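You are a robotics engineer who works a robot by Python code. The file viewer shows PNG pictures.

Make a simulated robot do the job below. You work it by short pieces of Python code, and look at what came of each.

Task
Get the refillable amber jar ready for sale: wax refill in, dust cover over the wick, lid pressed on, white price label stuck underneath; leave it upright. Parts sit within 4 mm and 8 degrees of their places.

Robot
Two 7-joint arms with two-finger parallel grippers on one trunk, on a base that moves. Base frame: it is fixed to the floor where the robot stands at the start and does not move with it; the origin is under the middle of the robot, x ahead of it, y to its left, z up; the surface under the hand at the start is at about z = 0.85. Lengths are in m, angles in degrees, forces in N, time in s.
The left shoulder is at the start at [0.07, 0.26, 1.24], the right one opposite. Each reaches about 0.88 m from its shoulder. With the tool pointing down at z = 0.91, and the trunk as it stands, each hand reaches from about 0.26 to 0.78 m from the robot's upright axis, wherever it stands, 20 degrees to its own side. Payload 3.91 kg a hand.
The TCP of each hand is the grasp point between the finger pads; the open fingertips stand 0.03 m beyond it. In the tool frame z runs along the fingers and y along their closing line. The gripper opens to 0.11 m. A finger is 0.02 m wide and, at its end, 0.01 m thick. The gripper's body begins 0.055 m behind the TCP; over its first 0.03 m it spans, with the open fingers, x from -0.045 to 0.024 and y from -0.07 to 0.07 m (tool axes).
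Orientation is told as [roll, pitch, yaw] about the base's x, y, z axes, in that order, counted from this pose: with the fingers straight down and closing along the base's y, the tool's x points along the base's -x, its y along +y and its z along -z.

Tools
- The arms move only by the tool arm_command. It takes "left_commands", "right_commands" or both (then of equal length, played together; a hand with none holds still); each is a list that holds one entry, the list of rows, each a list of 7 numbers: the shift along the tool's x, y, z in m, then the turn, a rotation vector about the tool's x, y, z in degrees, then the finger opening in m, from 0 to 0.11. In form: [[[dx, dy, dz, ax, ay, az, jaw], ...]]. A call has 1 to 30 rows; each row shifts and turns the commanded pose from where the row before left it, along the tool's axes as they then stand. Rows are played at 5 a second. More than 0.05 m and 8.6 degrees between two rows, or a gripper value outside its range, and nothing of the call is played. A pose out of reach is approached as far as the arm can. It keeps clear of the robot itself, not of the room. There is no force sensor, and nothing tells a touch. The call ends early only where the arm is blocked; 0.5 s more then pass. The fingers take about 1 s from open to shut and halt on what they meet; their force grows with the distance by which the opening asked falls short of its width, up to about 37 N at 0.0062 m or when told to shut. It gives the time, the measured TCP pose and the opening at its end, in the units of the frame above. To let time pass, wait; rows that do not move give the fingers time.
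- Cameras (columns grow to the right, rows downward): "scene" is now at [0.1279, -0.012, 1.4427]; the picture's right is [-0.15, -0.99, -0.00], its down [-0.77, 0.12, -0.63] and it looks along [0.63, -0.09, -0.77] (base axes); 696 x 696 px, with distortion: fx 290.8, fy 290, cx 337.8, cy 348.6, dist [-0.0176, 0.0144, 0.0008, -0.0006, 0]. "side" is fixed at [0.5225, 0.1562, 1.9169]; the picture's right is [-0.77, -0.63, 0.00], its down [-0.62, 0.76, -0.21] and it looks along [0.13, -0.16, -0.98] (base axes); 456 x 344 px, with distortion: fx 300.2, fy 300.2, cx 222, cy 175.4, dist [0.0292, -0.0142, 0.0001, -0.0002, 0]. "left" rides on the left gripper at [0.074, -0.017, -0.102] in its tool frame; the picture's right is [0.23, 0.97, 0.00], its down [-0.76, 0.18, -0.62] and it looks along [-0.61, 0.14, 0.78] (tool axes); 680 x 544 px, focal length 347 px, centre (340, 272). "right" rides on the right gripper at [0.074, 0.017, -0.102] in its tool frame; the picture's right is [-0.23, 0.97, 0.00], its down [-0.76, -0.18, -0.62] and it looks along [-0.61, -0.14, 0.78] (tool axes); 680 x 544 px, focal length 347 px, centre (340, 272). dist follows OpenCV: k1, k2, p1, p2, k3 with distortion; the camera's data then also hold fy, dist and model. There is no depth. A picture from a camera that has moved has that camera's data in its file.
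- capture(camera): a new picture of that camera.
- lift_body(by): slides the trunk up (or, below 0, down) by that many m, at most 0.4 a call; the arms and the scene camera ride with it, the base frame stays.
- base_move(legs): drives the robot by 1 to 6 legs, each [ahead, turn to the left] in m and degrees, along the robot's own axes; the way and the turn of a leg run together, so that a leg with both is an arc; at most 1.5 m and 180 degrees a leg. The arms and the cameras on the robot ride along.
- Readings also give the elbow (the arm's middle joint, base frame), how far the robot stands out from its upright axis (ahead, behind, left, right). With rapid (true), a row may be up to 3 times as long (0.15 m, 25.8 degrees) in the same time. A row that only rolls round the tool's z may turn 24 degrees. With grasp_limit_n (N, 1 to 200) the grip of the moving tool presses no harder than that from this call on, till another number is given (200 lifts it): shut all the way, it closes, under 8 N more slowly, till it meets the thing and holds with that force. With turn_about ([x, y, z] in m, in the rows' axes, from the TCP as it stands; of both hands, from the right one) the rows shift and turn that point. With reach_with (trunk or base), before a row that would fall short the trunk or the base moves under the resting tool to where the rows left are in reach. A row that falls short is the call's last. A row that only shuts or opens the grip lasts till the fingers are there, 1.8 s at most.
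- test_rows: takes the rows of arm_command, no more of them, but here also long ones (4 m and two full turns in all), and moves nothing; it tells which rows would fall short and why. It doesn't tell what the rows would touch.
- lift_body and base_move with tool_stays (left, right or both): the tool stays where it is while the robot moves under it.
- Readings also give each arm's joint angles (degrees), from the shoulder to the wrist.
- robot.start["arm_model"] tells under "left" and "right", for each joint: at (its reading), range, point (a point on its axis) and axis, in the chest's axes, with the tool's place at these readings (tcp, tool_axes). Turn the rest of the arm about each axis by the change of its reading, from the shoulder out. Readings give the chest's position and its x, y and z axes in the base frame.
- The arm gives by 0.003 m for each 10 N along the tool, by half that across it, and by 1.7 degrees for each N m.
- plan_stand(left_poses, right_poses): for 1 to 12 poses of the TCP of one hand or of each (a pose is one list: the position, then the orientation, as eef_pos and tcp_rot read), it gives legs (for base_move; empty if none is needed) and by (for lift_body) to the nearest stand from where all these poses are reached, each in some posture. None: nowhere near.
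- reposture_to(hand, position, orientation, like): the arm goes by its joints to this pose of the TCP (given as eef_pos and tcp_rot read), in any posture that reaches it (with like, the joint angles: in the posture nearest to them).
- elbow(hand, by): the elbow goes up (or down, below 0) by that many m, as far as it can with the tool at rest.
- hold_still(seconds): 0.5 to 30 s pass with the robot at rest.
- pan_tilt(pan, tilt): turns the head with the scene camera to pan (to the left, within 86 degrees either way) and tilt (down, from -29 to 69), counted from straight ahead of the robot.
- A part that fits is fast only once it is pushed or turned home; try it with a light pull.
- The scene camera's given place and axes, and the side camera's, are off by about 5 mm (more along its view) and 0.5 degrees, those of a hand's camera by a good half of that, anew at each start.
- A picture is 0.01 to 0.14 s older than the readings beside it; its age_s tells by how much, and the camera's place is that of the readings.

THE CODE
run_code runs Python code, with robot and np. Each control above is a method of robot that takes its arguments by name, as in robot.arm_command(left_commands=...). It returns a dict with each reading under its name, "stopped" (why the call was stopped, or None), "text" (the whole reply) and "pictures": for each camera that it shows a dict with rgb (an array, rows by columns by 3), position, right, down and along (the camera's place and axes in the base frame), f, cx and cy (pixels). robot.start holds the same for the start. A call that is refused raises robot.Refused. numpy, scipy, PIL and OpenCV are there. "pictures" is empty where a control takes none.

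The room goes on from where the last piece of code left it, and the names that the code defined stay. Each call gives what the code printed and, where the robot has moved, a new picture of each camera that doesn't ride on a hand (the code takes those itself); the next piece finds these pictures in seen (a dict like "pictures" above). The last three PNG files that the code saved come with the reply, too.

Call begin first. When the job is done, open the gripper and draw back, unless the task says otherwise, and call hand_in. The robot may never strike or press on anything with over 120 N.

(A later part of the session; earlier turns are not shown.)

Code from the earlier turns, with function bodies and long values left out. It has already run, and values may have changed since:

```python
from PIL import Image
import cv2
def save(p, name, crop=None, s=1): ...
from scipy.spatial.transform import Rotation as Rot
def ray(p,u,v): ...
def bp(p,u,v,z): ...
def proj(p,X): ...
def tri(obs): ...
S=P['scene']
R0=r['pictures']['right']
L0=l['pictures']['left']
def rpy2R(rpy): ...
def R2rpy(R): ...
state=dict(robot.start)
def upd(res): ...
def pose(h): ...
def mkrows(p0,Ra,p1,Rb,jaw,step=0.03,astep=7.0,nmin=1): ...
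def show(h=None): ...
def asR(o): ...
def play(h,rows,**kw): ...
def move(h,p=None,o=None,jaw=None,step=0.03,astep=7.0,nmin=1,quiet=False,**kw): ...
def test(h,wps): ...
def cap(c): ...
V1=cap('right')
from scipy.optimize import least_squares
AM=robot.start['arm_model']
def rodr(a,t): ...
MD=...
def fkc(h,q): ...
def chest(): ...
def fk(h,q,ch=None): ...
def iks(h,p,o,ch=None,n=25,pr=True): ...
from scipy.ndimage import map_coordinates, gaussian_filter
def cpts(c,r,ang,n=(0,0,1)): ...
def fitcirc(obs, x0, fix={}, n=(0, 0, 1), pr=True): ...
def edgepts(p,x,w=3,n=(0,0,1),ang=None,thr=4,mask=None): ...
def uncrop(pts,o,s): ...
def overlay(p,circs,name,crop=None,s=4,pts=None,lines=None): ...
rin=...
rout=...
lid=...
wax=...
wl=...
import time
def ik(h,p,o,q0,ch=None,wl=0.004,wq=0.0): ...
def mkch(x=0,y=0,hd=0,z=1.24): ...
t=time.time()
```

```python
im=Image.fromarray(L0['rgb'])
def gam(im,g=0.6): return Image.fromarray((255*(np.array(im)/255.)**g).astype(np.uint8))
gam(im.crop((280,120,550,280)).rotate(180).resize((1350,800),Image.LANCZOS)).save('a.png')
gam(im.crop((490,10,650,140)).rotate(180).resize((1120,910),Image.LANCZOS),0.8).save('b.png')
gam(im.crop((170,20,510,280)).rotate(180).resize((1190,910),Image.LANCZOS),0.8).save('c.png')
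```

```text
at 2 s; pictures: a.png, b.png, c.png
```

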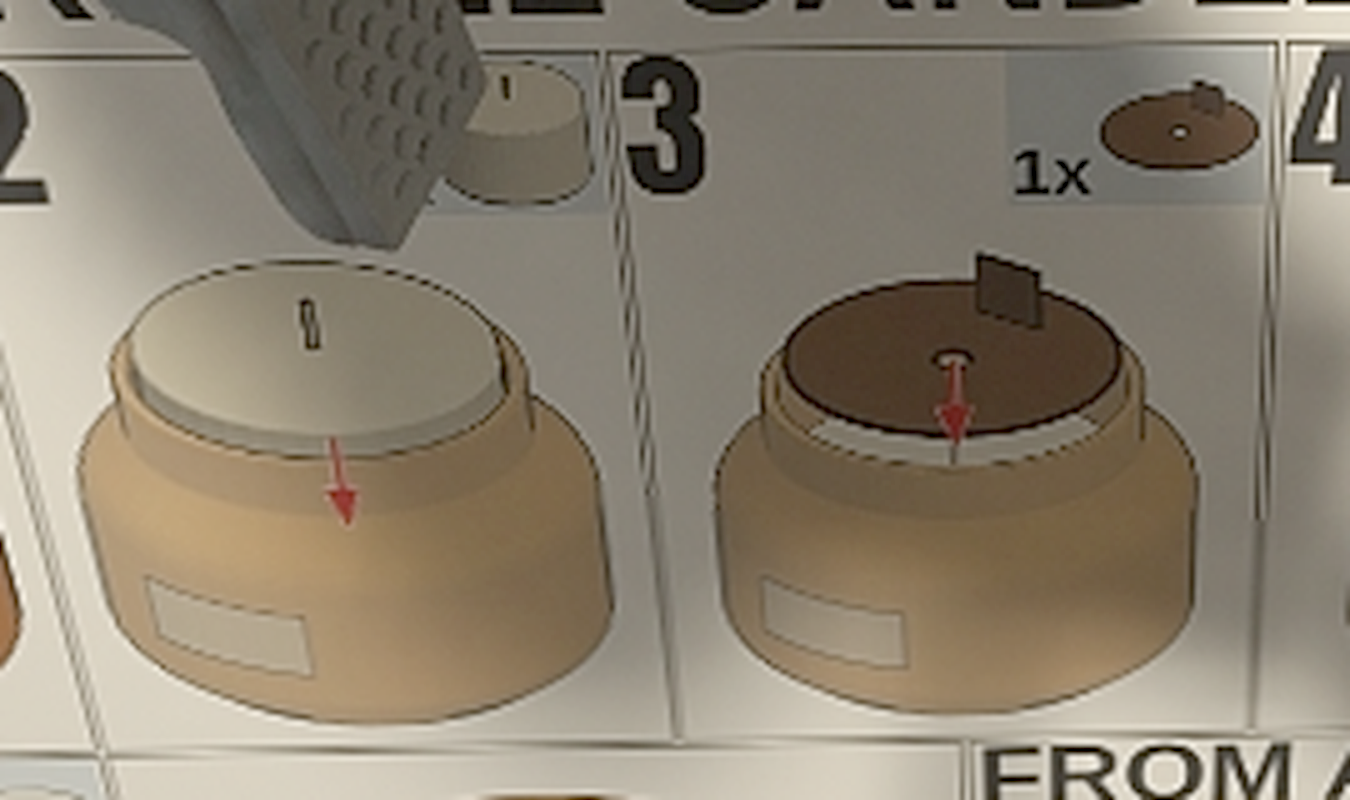

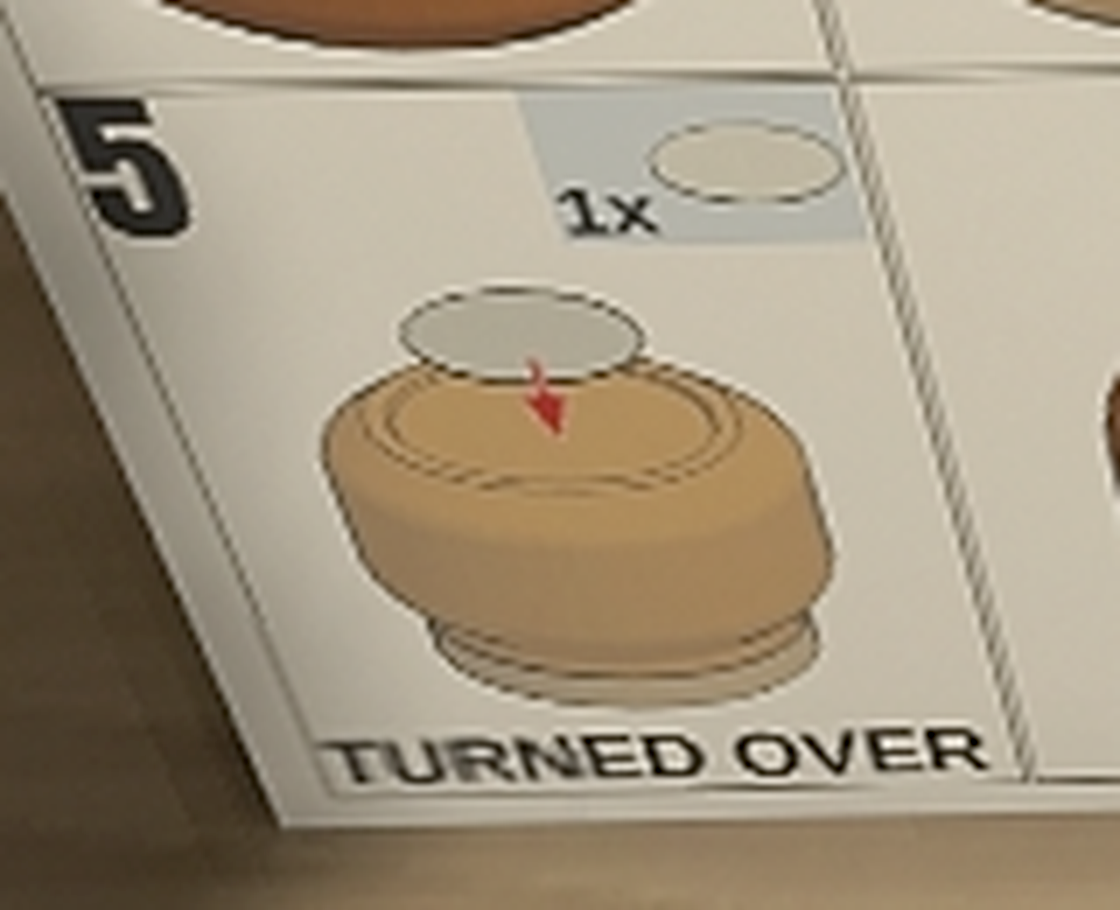

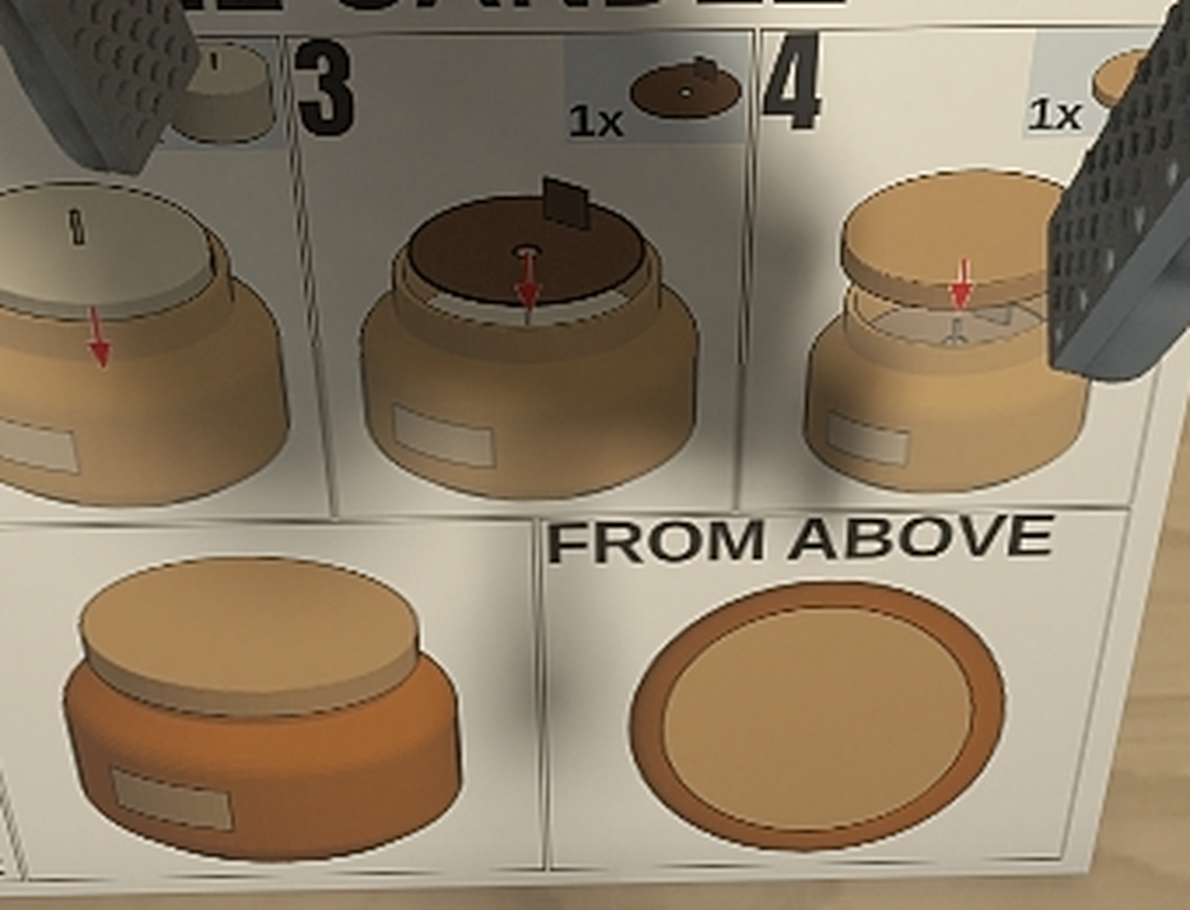

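```python
TH=15.4
Rt=Rot.from_euler('z',TH,degrees=True).as_matrix()
def U(u,v,z): return Rt@np.array([u,v,z])
def toU(p): return Rt.T@np.array(p)
res=upd(robot.lift_body(by=0.15));show()
print(state['chest position'])
out=iks('right',[0.42,-0.42,1.25],[0,0,0],n=15)
```

```text
left [0.3116 0.056  1.3383] [0.0, 0.1, 0.1] w 0.1101 q [127.3, 10.5, -80.9, 131.3, -74.1, 37.0, -140.7] elb [0.366, 0.2969, 1.6255]
right [ 0.5548 -0.2891  1.2599] [0.1, -0.2, 12.7] w 0.1099 q [-62.3, 146.7, 68.8, 92.8, -83.5, 22.5, 133.7] elb [0.37, -0.4439, 1.5351]
[0.0001, -0.0008, 1.3899]
   [-31. 130.  28. 122. -63.  23. 148.] m 17 elb [ 0.22 -0.54  1.6 ]
   [138.  -8. 129. 122.  41.  25. 161.] m 11 elb [ 0.34 -0.23  1.66]
at 5 s; pictures: scene, side
```

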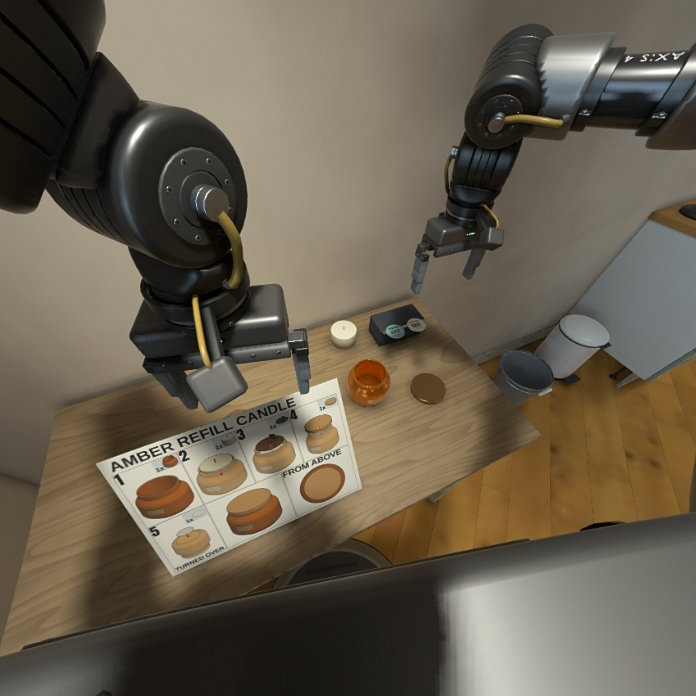

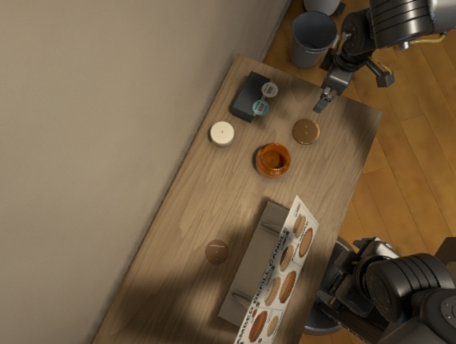

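```python
def repo(h,p,o,like=None):
    kw={} if like is None else dict(like=[float(x) for x in like])
    o=R2rpy(asR(o))
    try:
        res=upd(robot.reposture_to(hand=h,position=[float(x) for x in p],orientation=[float(x) for x in o],**kw))
        if res['stopped']: print('STOPPED',res['stopped'])
        show(h);return res
    except robot.Refused as e: print('REFUSED',e)
q,e,m=ik('right',[0.47,-0.42,1.15],[0,0,0],[100,40,-120,100,-60,5,144]);print(q,e,m)
res=repo('right',[0.47,-0.42,1.15],[0,0,0],q)
```

```text
[ 119.0995   54.4235 -129.7505  110.0489  -69.9962   10.2403  141.6321] 2.9129299820437637e-05 14.003827330110042
right [ 0.4703 -0.4222  1.1506] [0.1, 0.0, 0.1] w 0.1099 q [117.7, 55.2, -127.2, 109.8, -71.8, 9.9, 141.0] elb [0.2881, -0.5572, 1.4827]
at 12 s; pictures: scene, side
```

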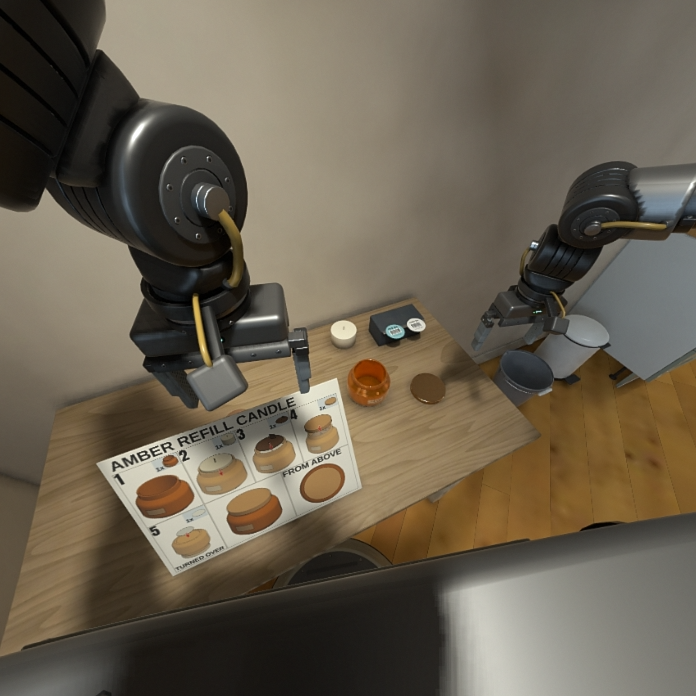

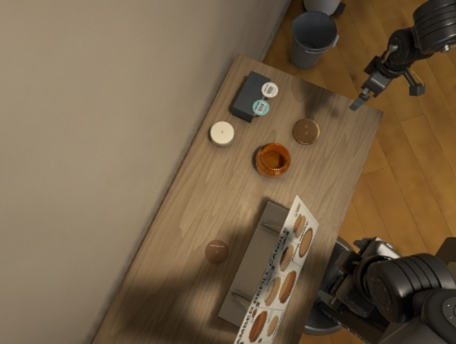

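```python
for yw in (0,30,60,90,120,180,-60,-120):
    q,e,m=ik('left',[0.51,0.195,0.89],[0,0,yw],[75,20,-110,80,-60,-10,((158+yw-15+180)%360)-180]);print(yw,q.round(),round(e,4),round(m))
test('left',[([0.48,0.19,1.25],[0,0,45]),([0.50,0.19,1.05],[0,0,45])])
```

```text
0 [  73.   22. -111.   81.  -61.  -12.  149.] 0.0 23
30 [ 59.  24. -83.  77. -77. -26. 168.] 0.0003 4
60 [  77.   20. -120.   83.  -54.   -7. -146.] 0.0 26
90 [  76.   21. -117.   82.  -57.   -9. -118.] 0.0 27
120 [  76.   21. -117.   82.  -57.   -9.  -88.] 0.0 27
180 [  76.   21. -117.   82.  -57.   -9.  -28.] 0.0 27
-60 [  76.   21. -117.   82.  -57.   -9.   92.] 0.0 27
-120 [  76.   21. -117.   82.  -57.   -9.   32.] 0.0 27
every row is in reach
at 12 s; pictures: scene, side
```

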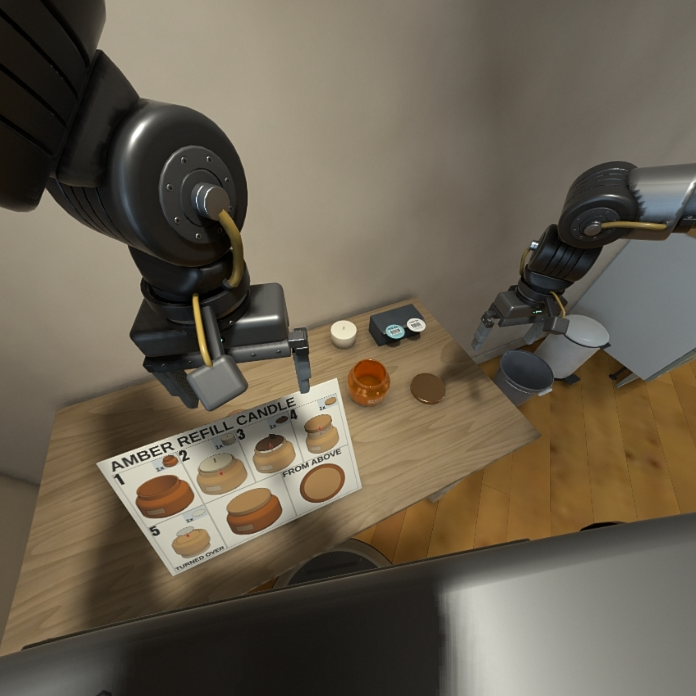

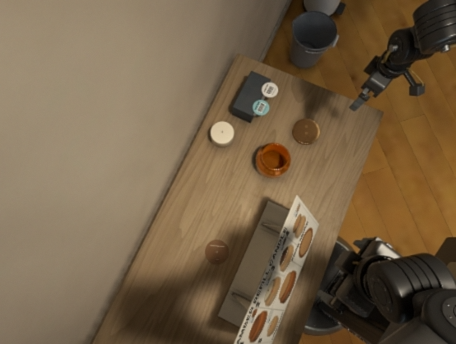

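```python
move('left',[0.52,0.19,1.27],[0,0,100],step=0.04,astep=8)
move('left',[0.52,0.19,1.06],[0,0,100])
LV=[cap('left')];save(LV[-1],'a.png',s=1.8)
```

```text
left [0.5191 0.1894 1.2706] [0.0, 0.3, 99.9] w 0.1101 q [123.2, 23.6, -115.0, 103.1, -72.4, 27.0, -93.1] elb [0.3761, 0.3858, 1.5767]
left [0.5204 0.1915 1.0597] [-0.1, -0.4, 99.6] w 0.1101 q [100.8, 21.5, -123.4, 100.0, -59.8, 5.0, -93.4] elb [0.4265, 0.3769, 1.4436]
at 17 s; pictures: scene, side, a.png
```

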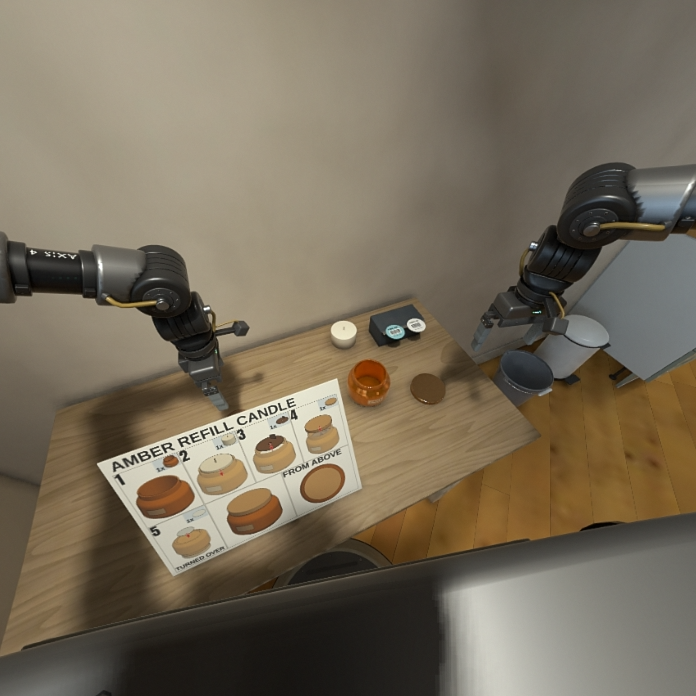

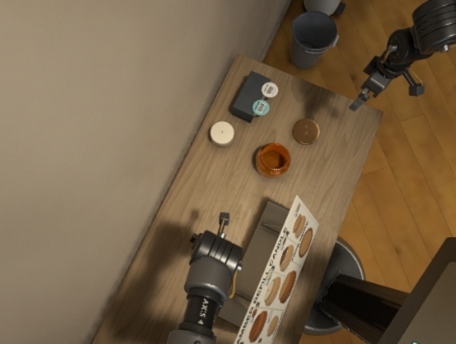

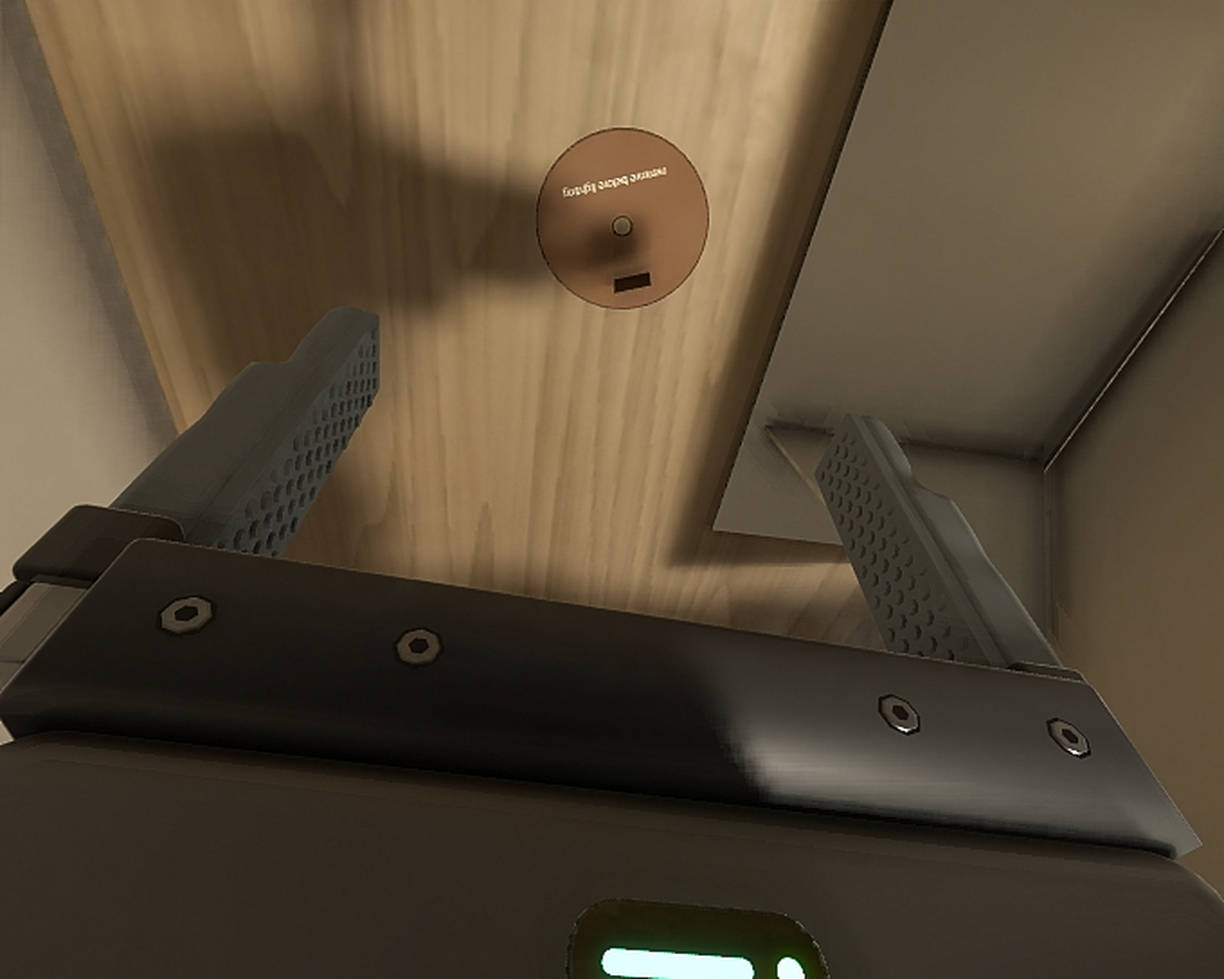

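```python
def capx(h):
    p=cap(h);p['tcp']=pose(h);p['hand']=h;return p
LV[0]['tcp']=pose('left');LV[0]['hand']='left'
cv0=np.array([0.512,0.195,0.85])
for yw,d,z in [(70,0.0,0.99),(110,0.05,0.96),(150,0.0,1.0),(195,0.02,0.97),(240,-0.02,1.02),(280,0.04,0.97),(270,-0.01,0.93)]:
    xa=rpy2R([0,0,yw])[:,0]
    p=cv0+xa*d+U(0.01,0,0);p[2]=z
    move('left',p,[0,0,yw],astep=8);LV.append(capx('left'))
def mosaic(ps,name,cols=3,s=0.7):
    ims=[cv2.resize(p['rgb'] if isinstance(p,dict) else p,None,fx=s,fy=s,interpolation=cv2.INTER_AREA if s<1 else cv2.INTER_CUBIC) for p in ps]
    while len(ims)%cols: ims.append(np.zeros_like(ims[0]))
    Image.fromarray(np.vstack([np.hstack(ims[i:i+cols]) for i in range(0,len(ims),cols)])).save(name)
mosaic(LV,'a.png')
```

```text
left [0.5217 0.1975 0.989 ] [0.3, -0.1, 70.3] w 0.1101 q [93.8, 19.8, -127.8, 94.1, -53.5, 1.3, -126.4] elb [0.4321, 0.3656, 1.3954]
left [0.5386 0.1496 0.9605] [0.0, 0.3, 110.2] w 0.1101 q [85.9, 14.4, -119.9, 82.9, -58.5, -0.2, -90.3] elb [0.4411, 0.3291, 1.3491]
left [0.5217 0.1993 1.0002] [0.1, 0.2, 149.9] w 0.1101 q [87.0, 24.6, -111.9, 93.6, -66.8, -4.1, -51.5] elb [0.4274, 0.3923, 1.3578]
left [0.5428 0.2011 0.9683] [0.0, -0.3, -165.1] w 0.1101 q [80.3, 23.4, -105.9, 83.2, -69.4, -6.4, -15.3] elb [0.4234, 0.3818, 1.3212]
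left [0.5099 0.1803 1.0217] [0.2, 0.3, -120.0] w 0.1101 q [88.7, 23.6, -109.4, 97.9, -70.4, -4.2, 43.8] elb [0.4277, 0.3863, 1.3693]
left [0.5135 0.2386 0.9711] [0.0, 0.2, -79.8] w 0.1101 q [80.8, 30.1, -107.5, 92.0, -68.4, -8.7, 71.7] elb [0.4067, 0.4239, 1.3274]
left [0.5223 0.1862 0.9295] [-0.3, -0.2, -90.1] w 0.1101 q [76.8, 21.4, -109.1, 82.8, -64.7, -8.9, 61.3] elb [0.4179, 0.3682, 1.2995]
at 28 s; pictures: scene, side, a.png
```

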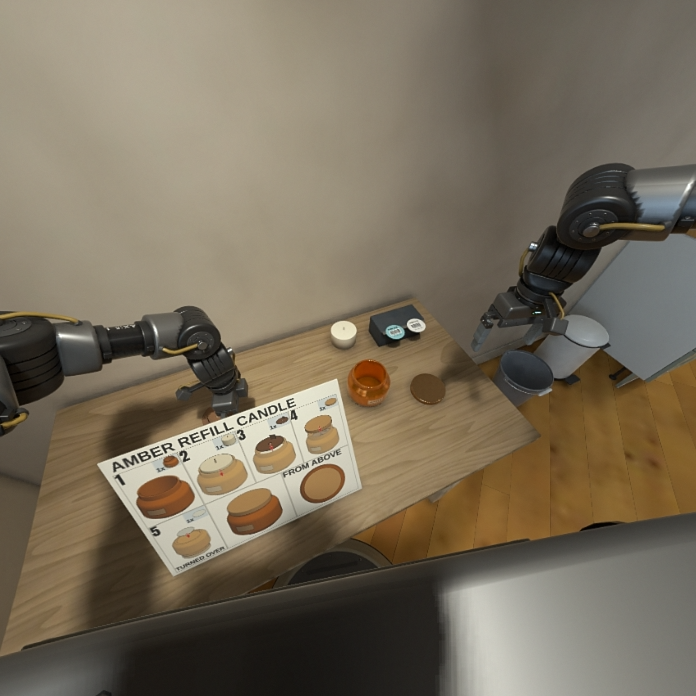

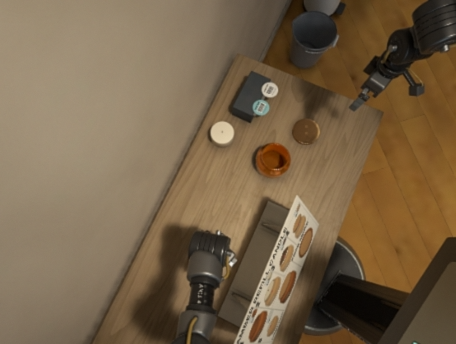

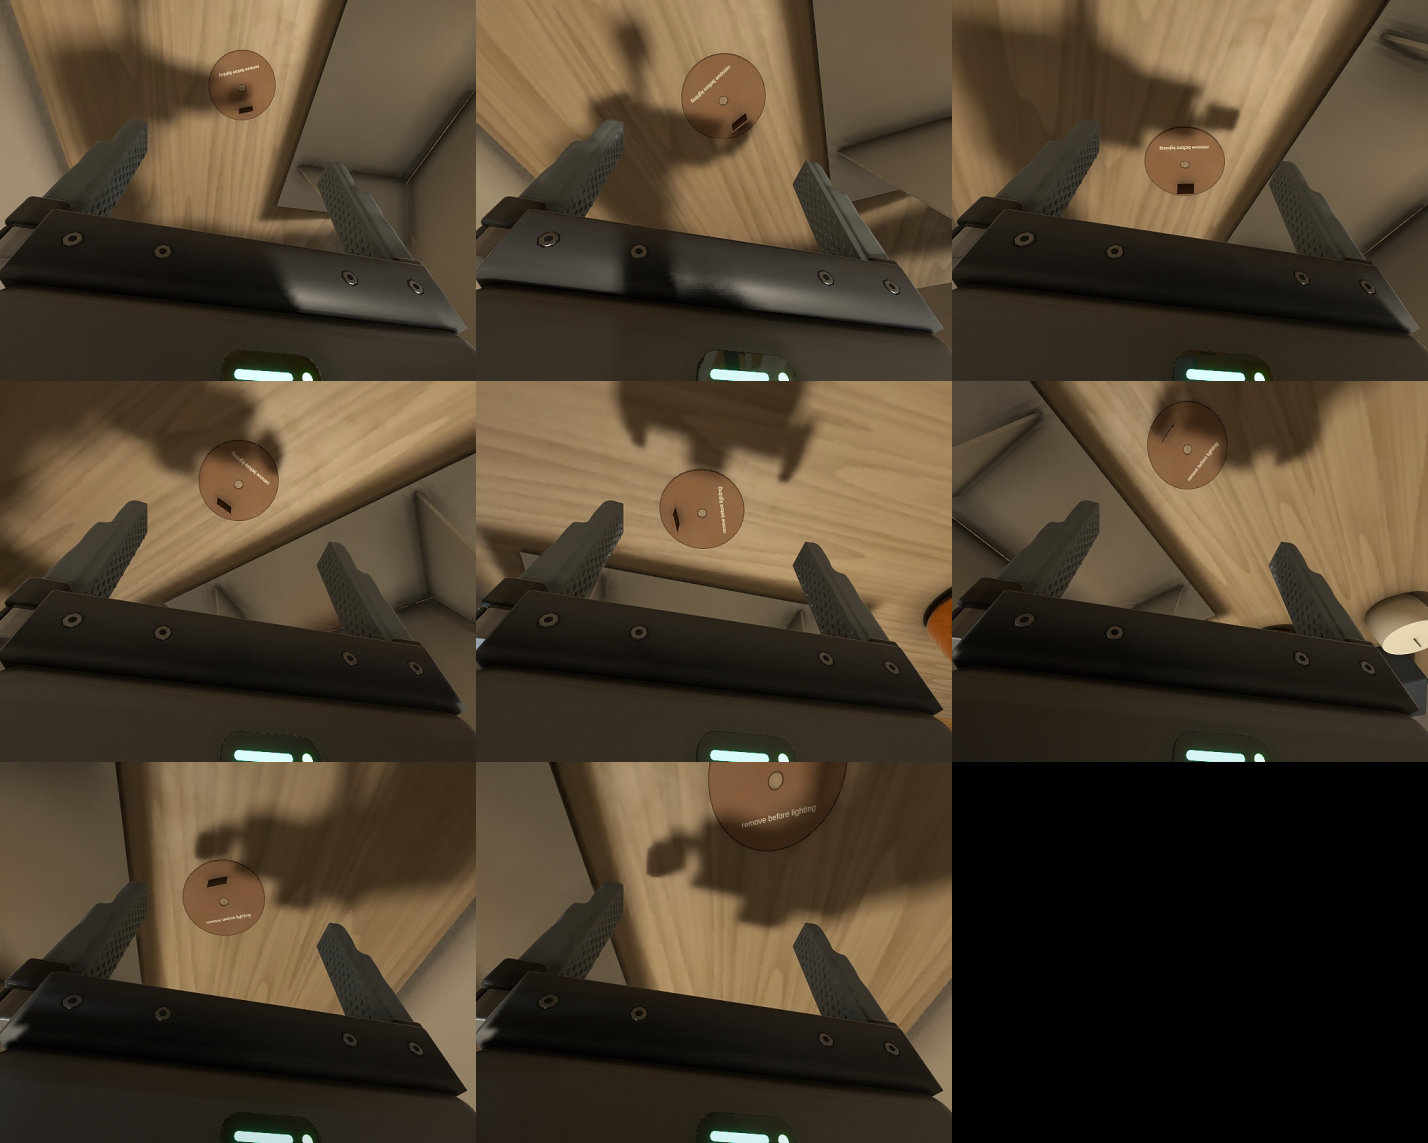

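```python
holes=[(242,88),(723-476,100),(1185-952,164),(239,484-381),(702-476,513-381),(1187-952,449-381),(224,901-762),(775-476,780-762)]
holes=np.array(holes)/0.7
for p,hh in zip(LV,holes): print(bp(p,*hh,0.85), p['position'], p['age_s'])
print(tri([(p,*hh) for p,hh in zip(LV,holes)]))
for p in LV[:3]:
    t,R=p['tcp'];print(R.T@(p['position']-t),R.T@p['along'],R.T@p['right'])
```

```text
[0.5113 0.2034 0.85  ] [0.5502 0.1227 1.1616] 0.034
[0.5133 0.2024 0.85  ] [0.5138 0.122  1.092 ] 0.032
[0.5109 0.203  0.85  ] [0.581  0.0883 1.0642] 0.03
[0.5119 0.2013 0.85  ] [0.5941 0.1778 1.1038] 0.045
[0.5108 0.1998 0.85  ] [0.609  0.2379 1.0715] 0.026
[0.5131 0.199  0.85  ] [0.5308 0.2529 1.1246] 0.024
[0.5153 0.1995 0.85  ] [0.4845 0.3067 1.0728] 0.022
[0.5431 0.2583 0.85  ] [0.5056 0.2605 1.032 ] 0.054
(array([0.5173, 0.2084, 0.8611]), [np.float64(0.00905695546639382), np.float64(0.009994971143156306), np.float64(0.010860119837790533), np.float64(0.00833687566137791), np.float64(0.0066158684636020565), np.float64(0.00785041399930724), np.float64(0.004893399464636216), np.float64(0.05513919740594135)])
[ 0.0721 -0.0181 -0.1024] [-0.6056  0.1445  0.7826] [ 0.2296  0.9733 -0.002 ]
[ 0.0736 -0.0175 -0.1032] [-0.6065  0.1402  0.7826] [0.2259 0.9742 0.0007]
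[ 0.0727 -0.0186 -0.1033] [-0.607   0.1433  0.7816] [ 0.2265  0.974  -0.0026]
at 28 s; pictures: none, as the robot has not moved
```

```python
def rect(p,c,half,z,res=0.0005):
    n=int(2*half/res);g=(np.arange(n)-n/2+0.5)*res
    X=np.stack([np.repeat(c[0]-g,n),np.tile(c[1]-g,n),np.full(n*n,z)],1)
    q=proj(p,X).astype(np.float32).reshape(n,n,2)
    return cv2.remap(p['rgb'],q[...,0],q[...,1],cv2.INTER_CUBIC)
n9=capx('left')
mosaic([rect(p,(0.52,0.2),0.15,0.85) for p in (LV[0],LV[5],LV[6],LV[7],n9)],'a.png',s=0.75)
save(seen['scene'],'b.png',(140,330,300,460),6)
show('left')
```

```text
left [0.5223 0.1862 0.9295] [-0.3, -0.2, -90.1] w 0.1101 q [76.8, 21.4, -109.1, 82.8, -64.7, -8.9, 61.3] elb [0.4179, 0.3682, 1.2995]
at 28 s; pictures: a.png, b.png
```

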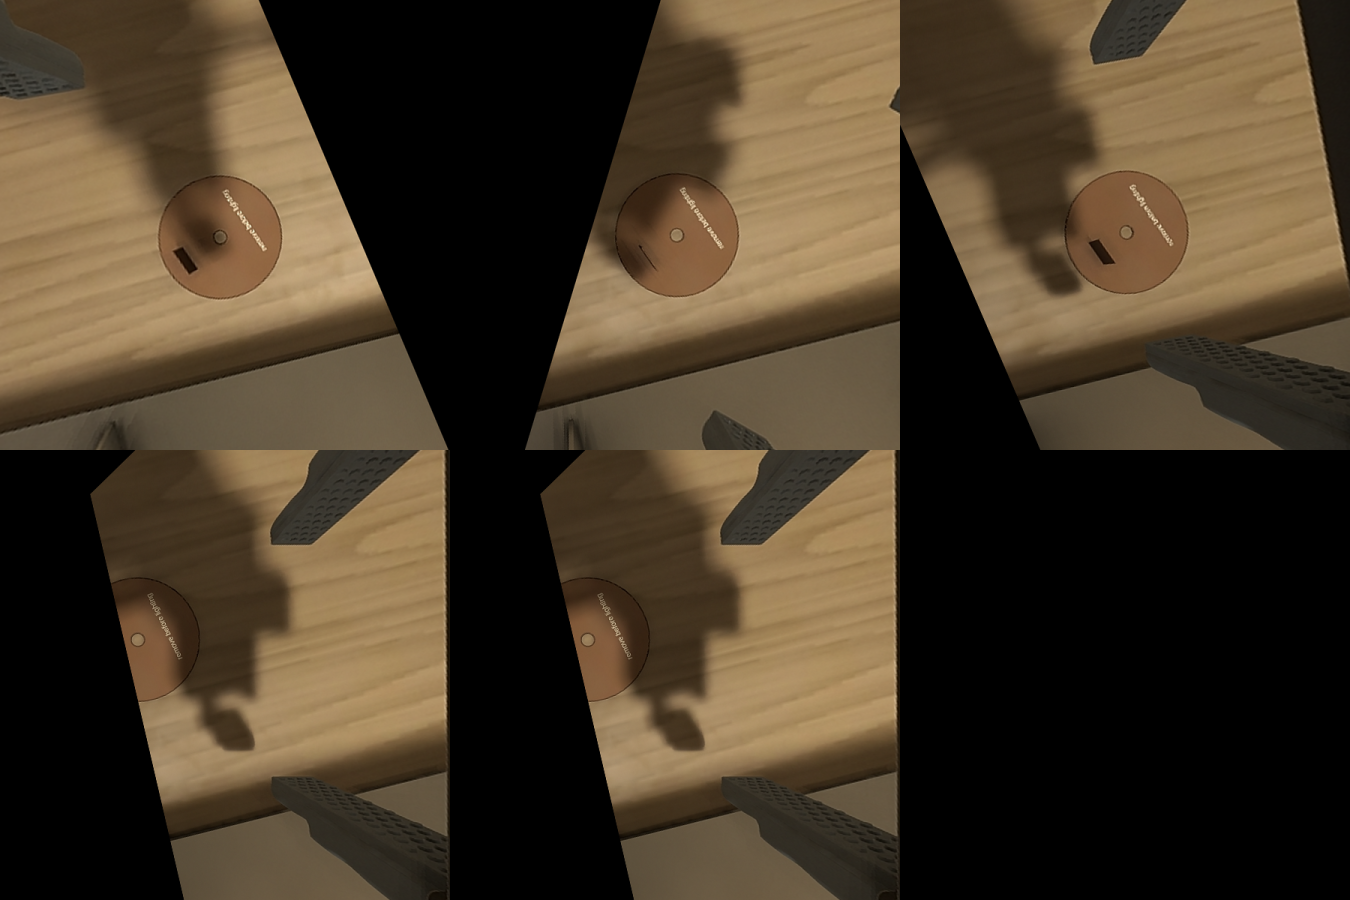

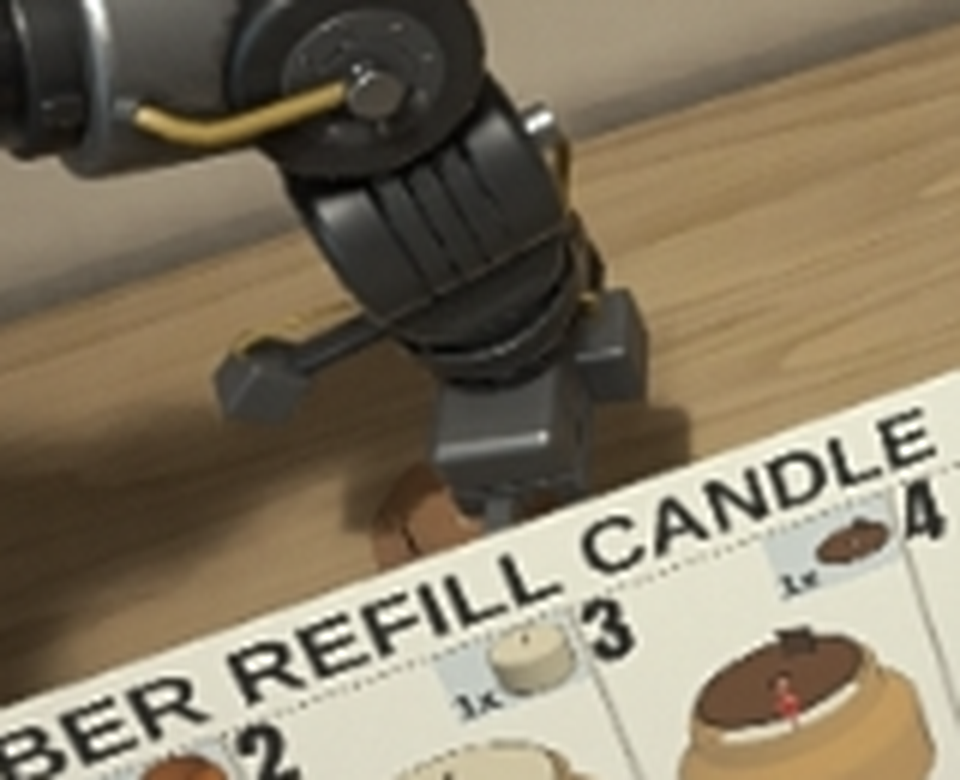

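```python
def darkpts(p,x,w=4,n=(0,0,1),N=72):
    im=gaussian_filter(p['rgb'].astype(float).sum(2),0.6)
    ang=np.linspace(0,2*np.pi,N,endpoint=False)
    C=proj(p,cpts(x[:3],x[3],ang,n));C2=proj(p,cpts(x[:3],x[3],ang+0.01,n));t=C2-C;t/=np.linalg.norm(t,axis=1)[:,None];Nn=np.stack([t[:,1],-t[:,0]],1)
    s=np.arange(-w,w+0.01,0.1);out=[]
    for c,nn in zip(C,Nn):
        if not(5<c[0]<im.shape[1]-6 and 5<c[1]<im.shape[0]-6): continue
        q=c+np.outer(s,nn);f=lambda q:map_coordinates(im,[q[:,1],q[:,0]],order=3,prefilter=False)
        g=np.minimum(f(q+1.5*nn),f(q-1.5*nn))-f(q);i=g.argmax()
        if g[i]>2 and 0<i<len(s)-1: out.append(q[i])
    return np.array(out)
def corr(p,d):
    # d: 3 shift (camera axes), 3 rotvec (camera axes)
    M=np.stack([p['right'],p['down'],p['along']],1);M2=M@Rot.from_rotvec(d[3:6]).as_matrix()
    q=dict(p);q['position']=p['position']+M@d[:3];q['right'],q['down'],q['along']=M2.T;return q
def cres(p,x,px,n=(0,0,1)):
    # residual in px by plane back-projection
    n=np.array(n,float);n/=np.linalg.norm(n)
    d=np.array(p['along'])+np.outer((px[:,0]-p['cx'])/p['f'],p['right'])+np.outer((px[:,1]-p['cy'])/p['f'],p['down'])
    t=((x[:3]-p['position'])@n)/(d@n);X=p['position']+d*t[:,None];r=X-x[:3];r/=np.linalg.norm(r,axis=1)[:,None]
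    A=proj(p,x[:3]+r*x[3]);B=proj(p,x[:3]+r*x[3]+np.cross(n,r)*1e-4);tt=B-A;tt/=np.linalg.norm(tt,axis=1)[:,None];dd=px-A
    return dd[:,0]*tt[:,1]-dd[:,1]*tt[:,0]
obsL=[]
for i,(p,hh) in enumerate(zip(LV[:7],holes)):
    c=bp(p,*hh,0.85);x=np.r_[c,0.041];e=darkpts(p,x,4)
    x=fitcirc([(p,e)],x,{2:0.85});e=darkpts(p,x,2);obsL.append((p,e))
def bundle(obs,x0,sp=0.003,sr=0.006,vp=0.0005,vr=0.0015):
    # obs: list of (pic, [(circle idx, px)]) ; x0: Kx4
    x0=np.array(x0,float);K=len(x0);N=len(obs)
    def f(y):
        d=y[:6];X=y[6:6+4*K].reshape(K,4);V=y[6+4*K:].reshape(N,6);out=[d[:3]/sp,d[3:]/sr,(V[:,:3]/vp).ravel(),(V[:,3:]/vr).ravel()]
        for (p,L),v in zip(obs,V):
            q=corr(p,d+v)
            for k,px in L: 
                r=cres(q,X[k],px)/0.5;out.append(np.sign(r)*np.sqrt(2*(np.sqrt(1+r*r)-1)))
        return np.concatenate(out)
    s=least_squares(f,np.r_[np.zeros(6),x0.ravel(),np.zeros(6*N)],x_scale=0.001)
    cov=np.linalg.inv(s.jac.T@s.jac);sd=np.sqrt(np.diag(cov))
    print('d',s.x[:6],'sd',sd[:6]);print('X',s.x[6:6+4*K].reshape(K,4),'sd',sd[6:6+4*K].reshape(K,4));print('V',s.x[6+4*K:].reshape(N,6),'rms',np.sqrt(np.mean(s.fun**2)))
    return s.x[:6],s.x[6:6+4*K].reshape(K,4),s.x[6+4*K:].reshape(N,6)
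dL,X,V=bundle([(p,[(0,e)]) for p,e in obsL],[[0.512,0.201,0.85,0.041]])
```

```text
fit [0.5118 0.2031 0.85   0.0403] rms 0.15 n 72
fit [0.5133 0.2028 0.85   0.0406] rms 0.46 n 72
fit [0.5112 0.2035 0.85   0.0408] rms 0.17 n 66
fit [0.512  0.202  0.85   0.0406] rms 0.16 n 72
fit [0.5109 0.2001 0.85   0.0407] rms 0.17 n 72
fit [0.5133 0.1988 0.85   0.0405] rms 0.15 n 70
fit [0.515  0.1991 0.85   0.0405] rms 0.24 n 72
d [-0.0003  0.0006  0.0003  0.0064 -0.0006  0.0022] sd [0.0008 0.002  0.0024 0.0023 0.0039 0.0042]
X [[0.5136 0.2011 0.8532 0.0399]] sd [[0.0003 0.0003 0.0034 0.0002]]
V [[-0.0003  0.     -0.0004  0.0003 -0.0007 -0.0003]
 [-0.      0.0001  0.0004 -0.0004 -0.      0.0001]
 [-0.0002 -0.      0.      0.0004 -0.0005 -0.0001]
 [ 0.0005  0.0001  0.0006 -0.0004  0.001   0.0004]
 [ 0.0003 -0.0001 -0.0001  0.0004  0.0008  0.0003]
 [-0.0001 -0.0004  0.0002  0.0007 -0.0002 -0.0001]
 [-0.0002  0.0003 -0.0007 -0.0005 -0.0004 -0.    ]] rms 0.3203242616833055
at 28 s; pictures: none, as the robot has not moved
```

```python
def tilt(yw,ax=0,ay=0): return rpy2R([0,0,yw])@Rot.from_rotvec([ax,ay,0],degrees=True).as_matrix()
def look(h,target,R,dist,dirt=(-0.33,0,0.94)):
    # put the target at 'dist' from the camera along the tool-frame direction dirt
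    cam=np.array([0.074,-0.017 if h=='left' else 0.017,-0.102]);d=np.array(dirt,float);d[1]+= 0.07 if h=='left' else -0.07
    d/=np.linalg.norm(d);return np.array(target)-R@(cam+d*dist)
cv1=np.array([0.543,0.258,0.853])
LV2=[]
move('left',[0.53,0.23,1.0],[0,0,270])
for yw,ax,ay,ds in [(270,0,20,0.25),(270,0,-25,0.25),(205,0,0,0.22),(205,22,0,0.24),(205,-22,0,0.24),(130,0,-20,0.24),(130,0,15,0.24)]:
    R=tilt(yw,ax,ay);p=look('left',cv1,R,ds)
    q,e,m=ik('left',p,R,state['left_joint angles']);pts=fk('left',q)[2]
    print(toU(p),round(e,4),round(m),'wrist',toU(pts[5]),toU(pts[4]))
```

```text
left [0.528  0.2293 1.0007] [0.2, 0.2, -90.0] w 0.1101 q [85.5, 28.8, -108.1, 92.4, -69.9, -5.0, 63.4] elb [0.411, 0.4158, 1.3481]
[0.5816 0.0685 0.9812] 0.0 15 wrist [0.5643 0.0059 1.1598] [ 0.5547 -0.0197  1.2323]
[0.6085 0.1665 0.9702] 0.0 36 wrist [0.6299 0.2439 1.1424] [0.6206 0.2617 1.2173]
[0.591  0.1028 0.9581] 0.0 25 wrist [0.591  0.1028 1.1481] [0.5925 0.1032 1.2256]
[0.605  0.0595 0.9678] 0.0001 11 wrist [ 0.6168 -0.0106  1.144 ] [ 0.5995 -0.0442  1.2117]
[0.5895 0.151  0.9679] 0.0 39 wrist [0.5776 0.2212 1.1441] [0.5754 0.2514 1.2155]
[0.6116 0.0614 0.9676] 0.0001 12 wrist [0.6385 0.0024 1.1462] [ 0.6202 -0.0315  1.2135]
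[0.5806 0.129  0.974 ] 0.0 34 wrist [0.5601 0.1737 1.1576] [0.5652 0.1974 1.2312]
at 29 s; pictures: scene, side
```

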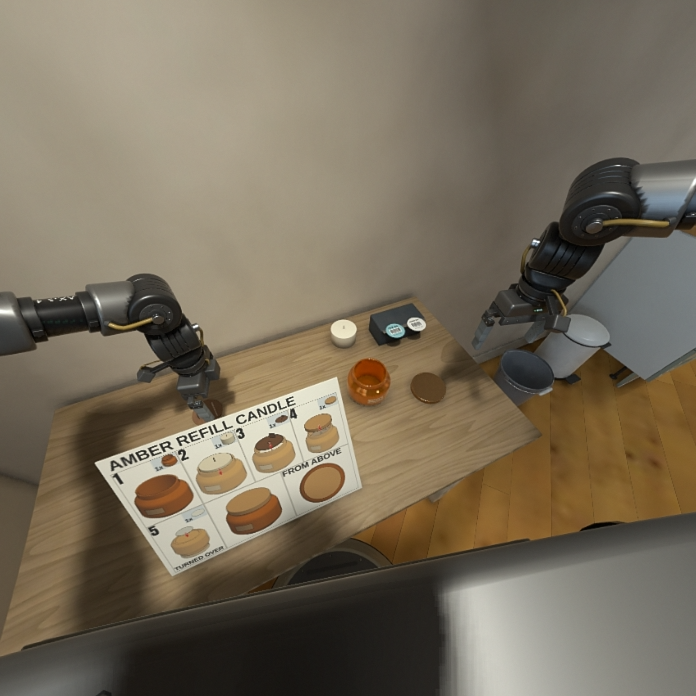

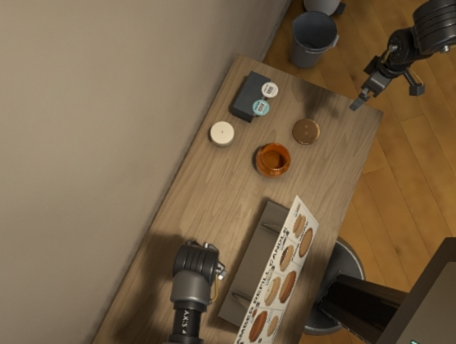

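```python
for yw,ax,ay,ds in [(270,0,20,0.25),(270,0,-25,0.25),(205,22,0,0.24),(205,-22,0,0.24),(130,0,-20,0.24),(130,0,15,0.24),(205,0,0,0.22)]:
    R=tilt(yw,ax,ay);p=look('left',cv1,R,ds)
    move('left',p,R,astep=8,quiet=True);LV2.append(capx('left'))
mosaic(LV2,'a.png')
obsL2=[]
for p in LV2:
    q=corr(p,dL);x=np.r_[cv1,0.04];e=darkpts(q,x,7)
    x=fitcirc([(q,e)],x,{2:0.853});e=darkpts(q,x,2);obsL2.append((p,e))
dL,X,V=bundle([(p,[(0,e)]) for p,e in obsL]+[(p,[(1,e)]) for p,e in obsL2],[[0.512,0.201,0.85,0.041],np.r_[cv1,0.04]])
```

```text
fit [0.5421 0.2577 0.853  0.0406] rms 4.63 n 13
fit [0.5423 0.2559 0.853  0.0392] rms 3.64 n 30
fit [0.5416 0.258  0.853  0.0405] rms 3.39 n 28
fit [0.542  0.2588 0.853  0.0415] rms 4.23 n 26
fit [0.5418 0.2559 0.853  0.0399] rms 3.88 n 27
fit [0.5423 0.2577 0.853  0.0405] rms 4.16 n 24
fit [0.542  0.2574 0.853  0.0406] rms 3.81 n 22
d [ 0.0001 -0.0007  0.0015  0.0051 -0.0036  0.0056] sd [0.0008 0.001  0.0016 0.0022 0.0037 0.004 ]
X [[0.5136 0.2011 0.8516 0.0399]
 [0.5422 0.2576 0.8522 0.0403]] sd [[0.0003 0.0003 0.0013 0.0002]
 [0.0003 0.0003 0.0008 0.0003]]
V [[-0.0003 -0.     -0.0005  0.0005 -0.0008 -0.0003]
 [-0.0001  0.0001  0.0004 -0.0003 -0.0001  0.    ]
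 [-0.0001 -0.      0.0001  0.0004 -0.0003 -0.0001]
 [ 0.0004  0.0001  0.0006 -0.0003  0.0009  0.0003]
 [ 0.0004 -0.0001 -0.0001  0.0004  0.0008  0.0003]
 [-0.0002 -0.0004  0.0001  0.0008 -0.0004 -0.0002]
 [-0.0002  0.0004 -0.0006 -0.0005 -0.0003  0.    ]
 [-0.0001 -0.0001  0.0001  0.     -0.0002 -0.0001]
 [-0.0004 -0.0002 -0.0012  0.0003 -0.0009 -0.0002]
 [ 0.0003  0.0001  0.     -0.0002  0.0007  0.0003]
 [ 0.0012 -0.0002  0.001   0.0001  0.0022  0.0009]
 [-0.0005  0.0003 -0.0002 -0.0006 -0.001  -0.0003]
 [-0.0001 -0.0002  0.0003  0.0001 -0.0003 -0.0001]
 [-0.0004  0.0002 -0.0001 -0.0003 -0.0007 -0.0002]] rms 0.6251968938442217
at 43 s; pictures: scene, side, a.png
```

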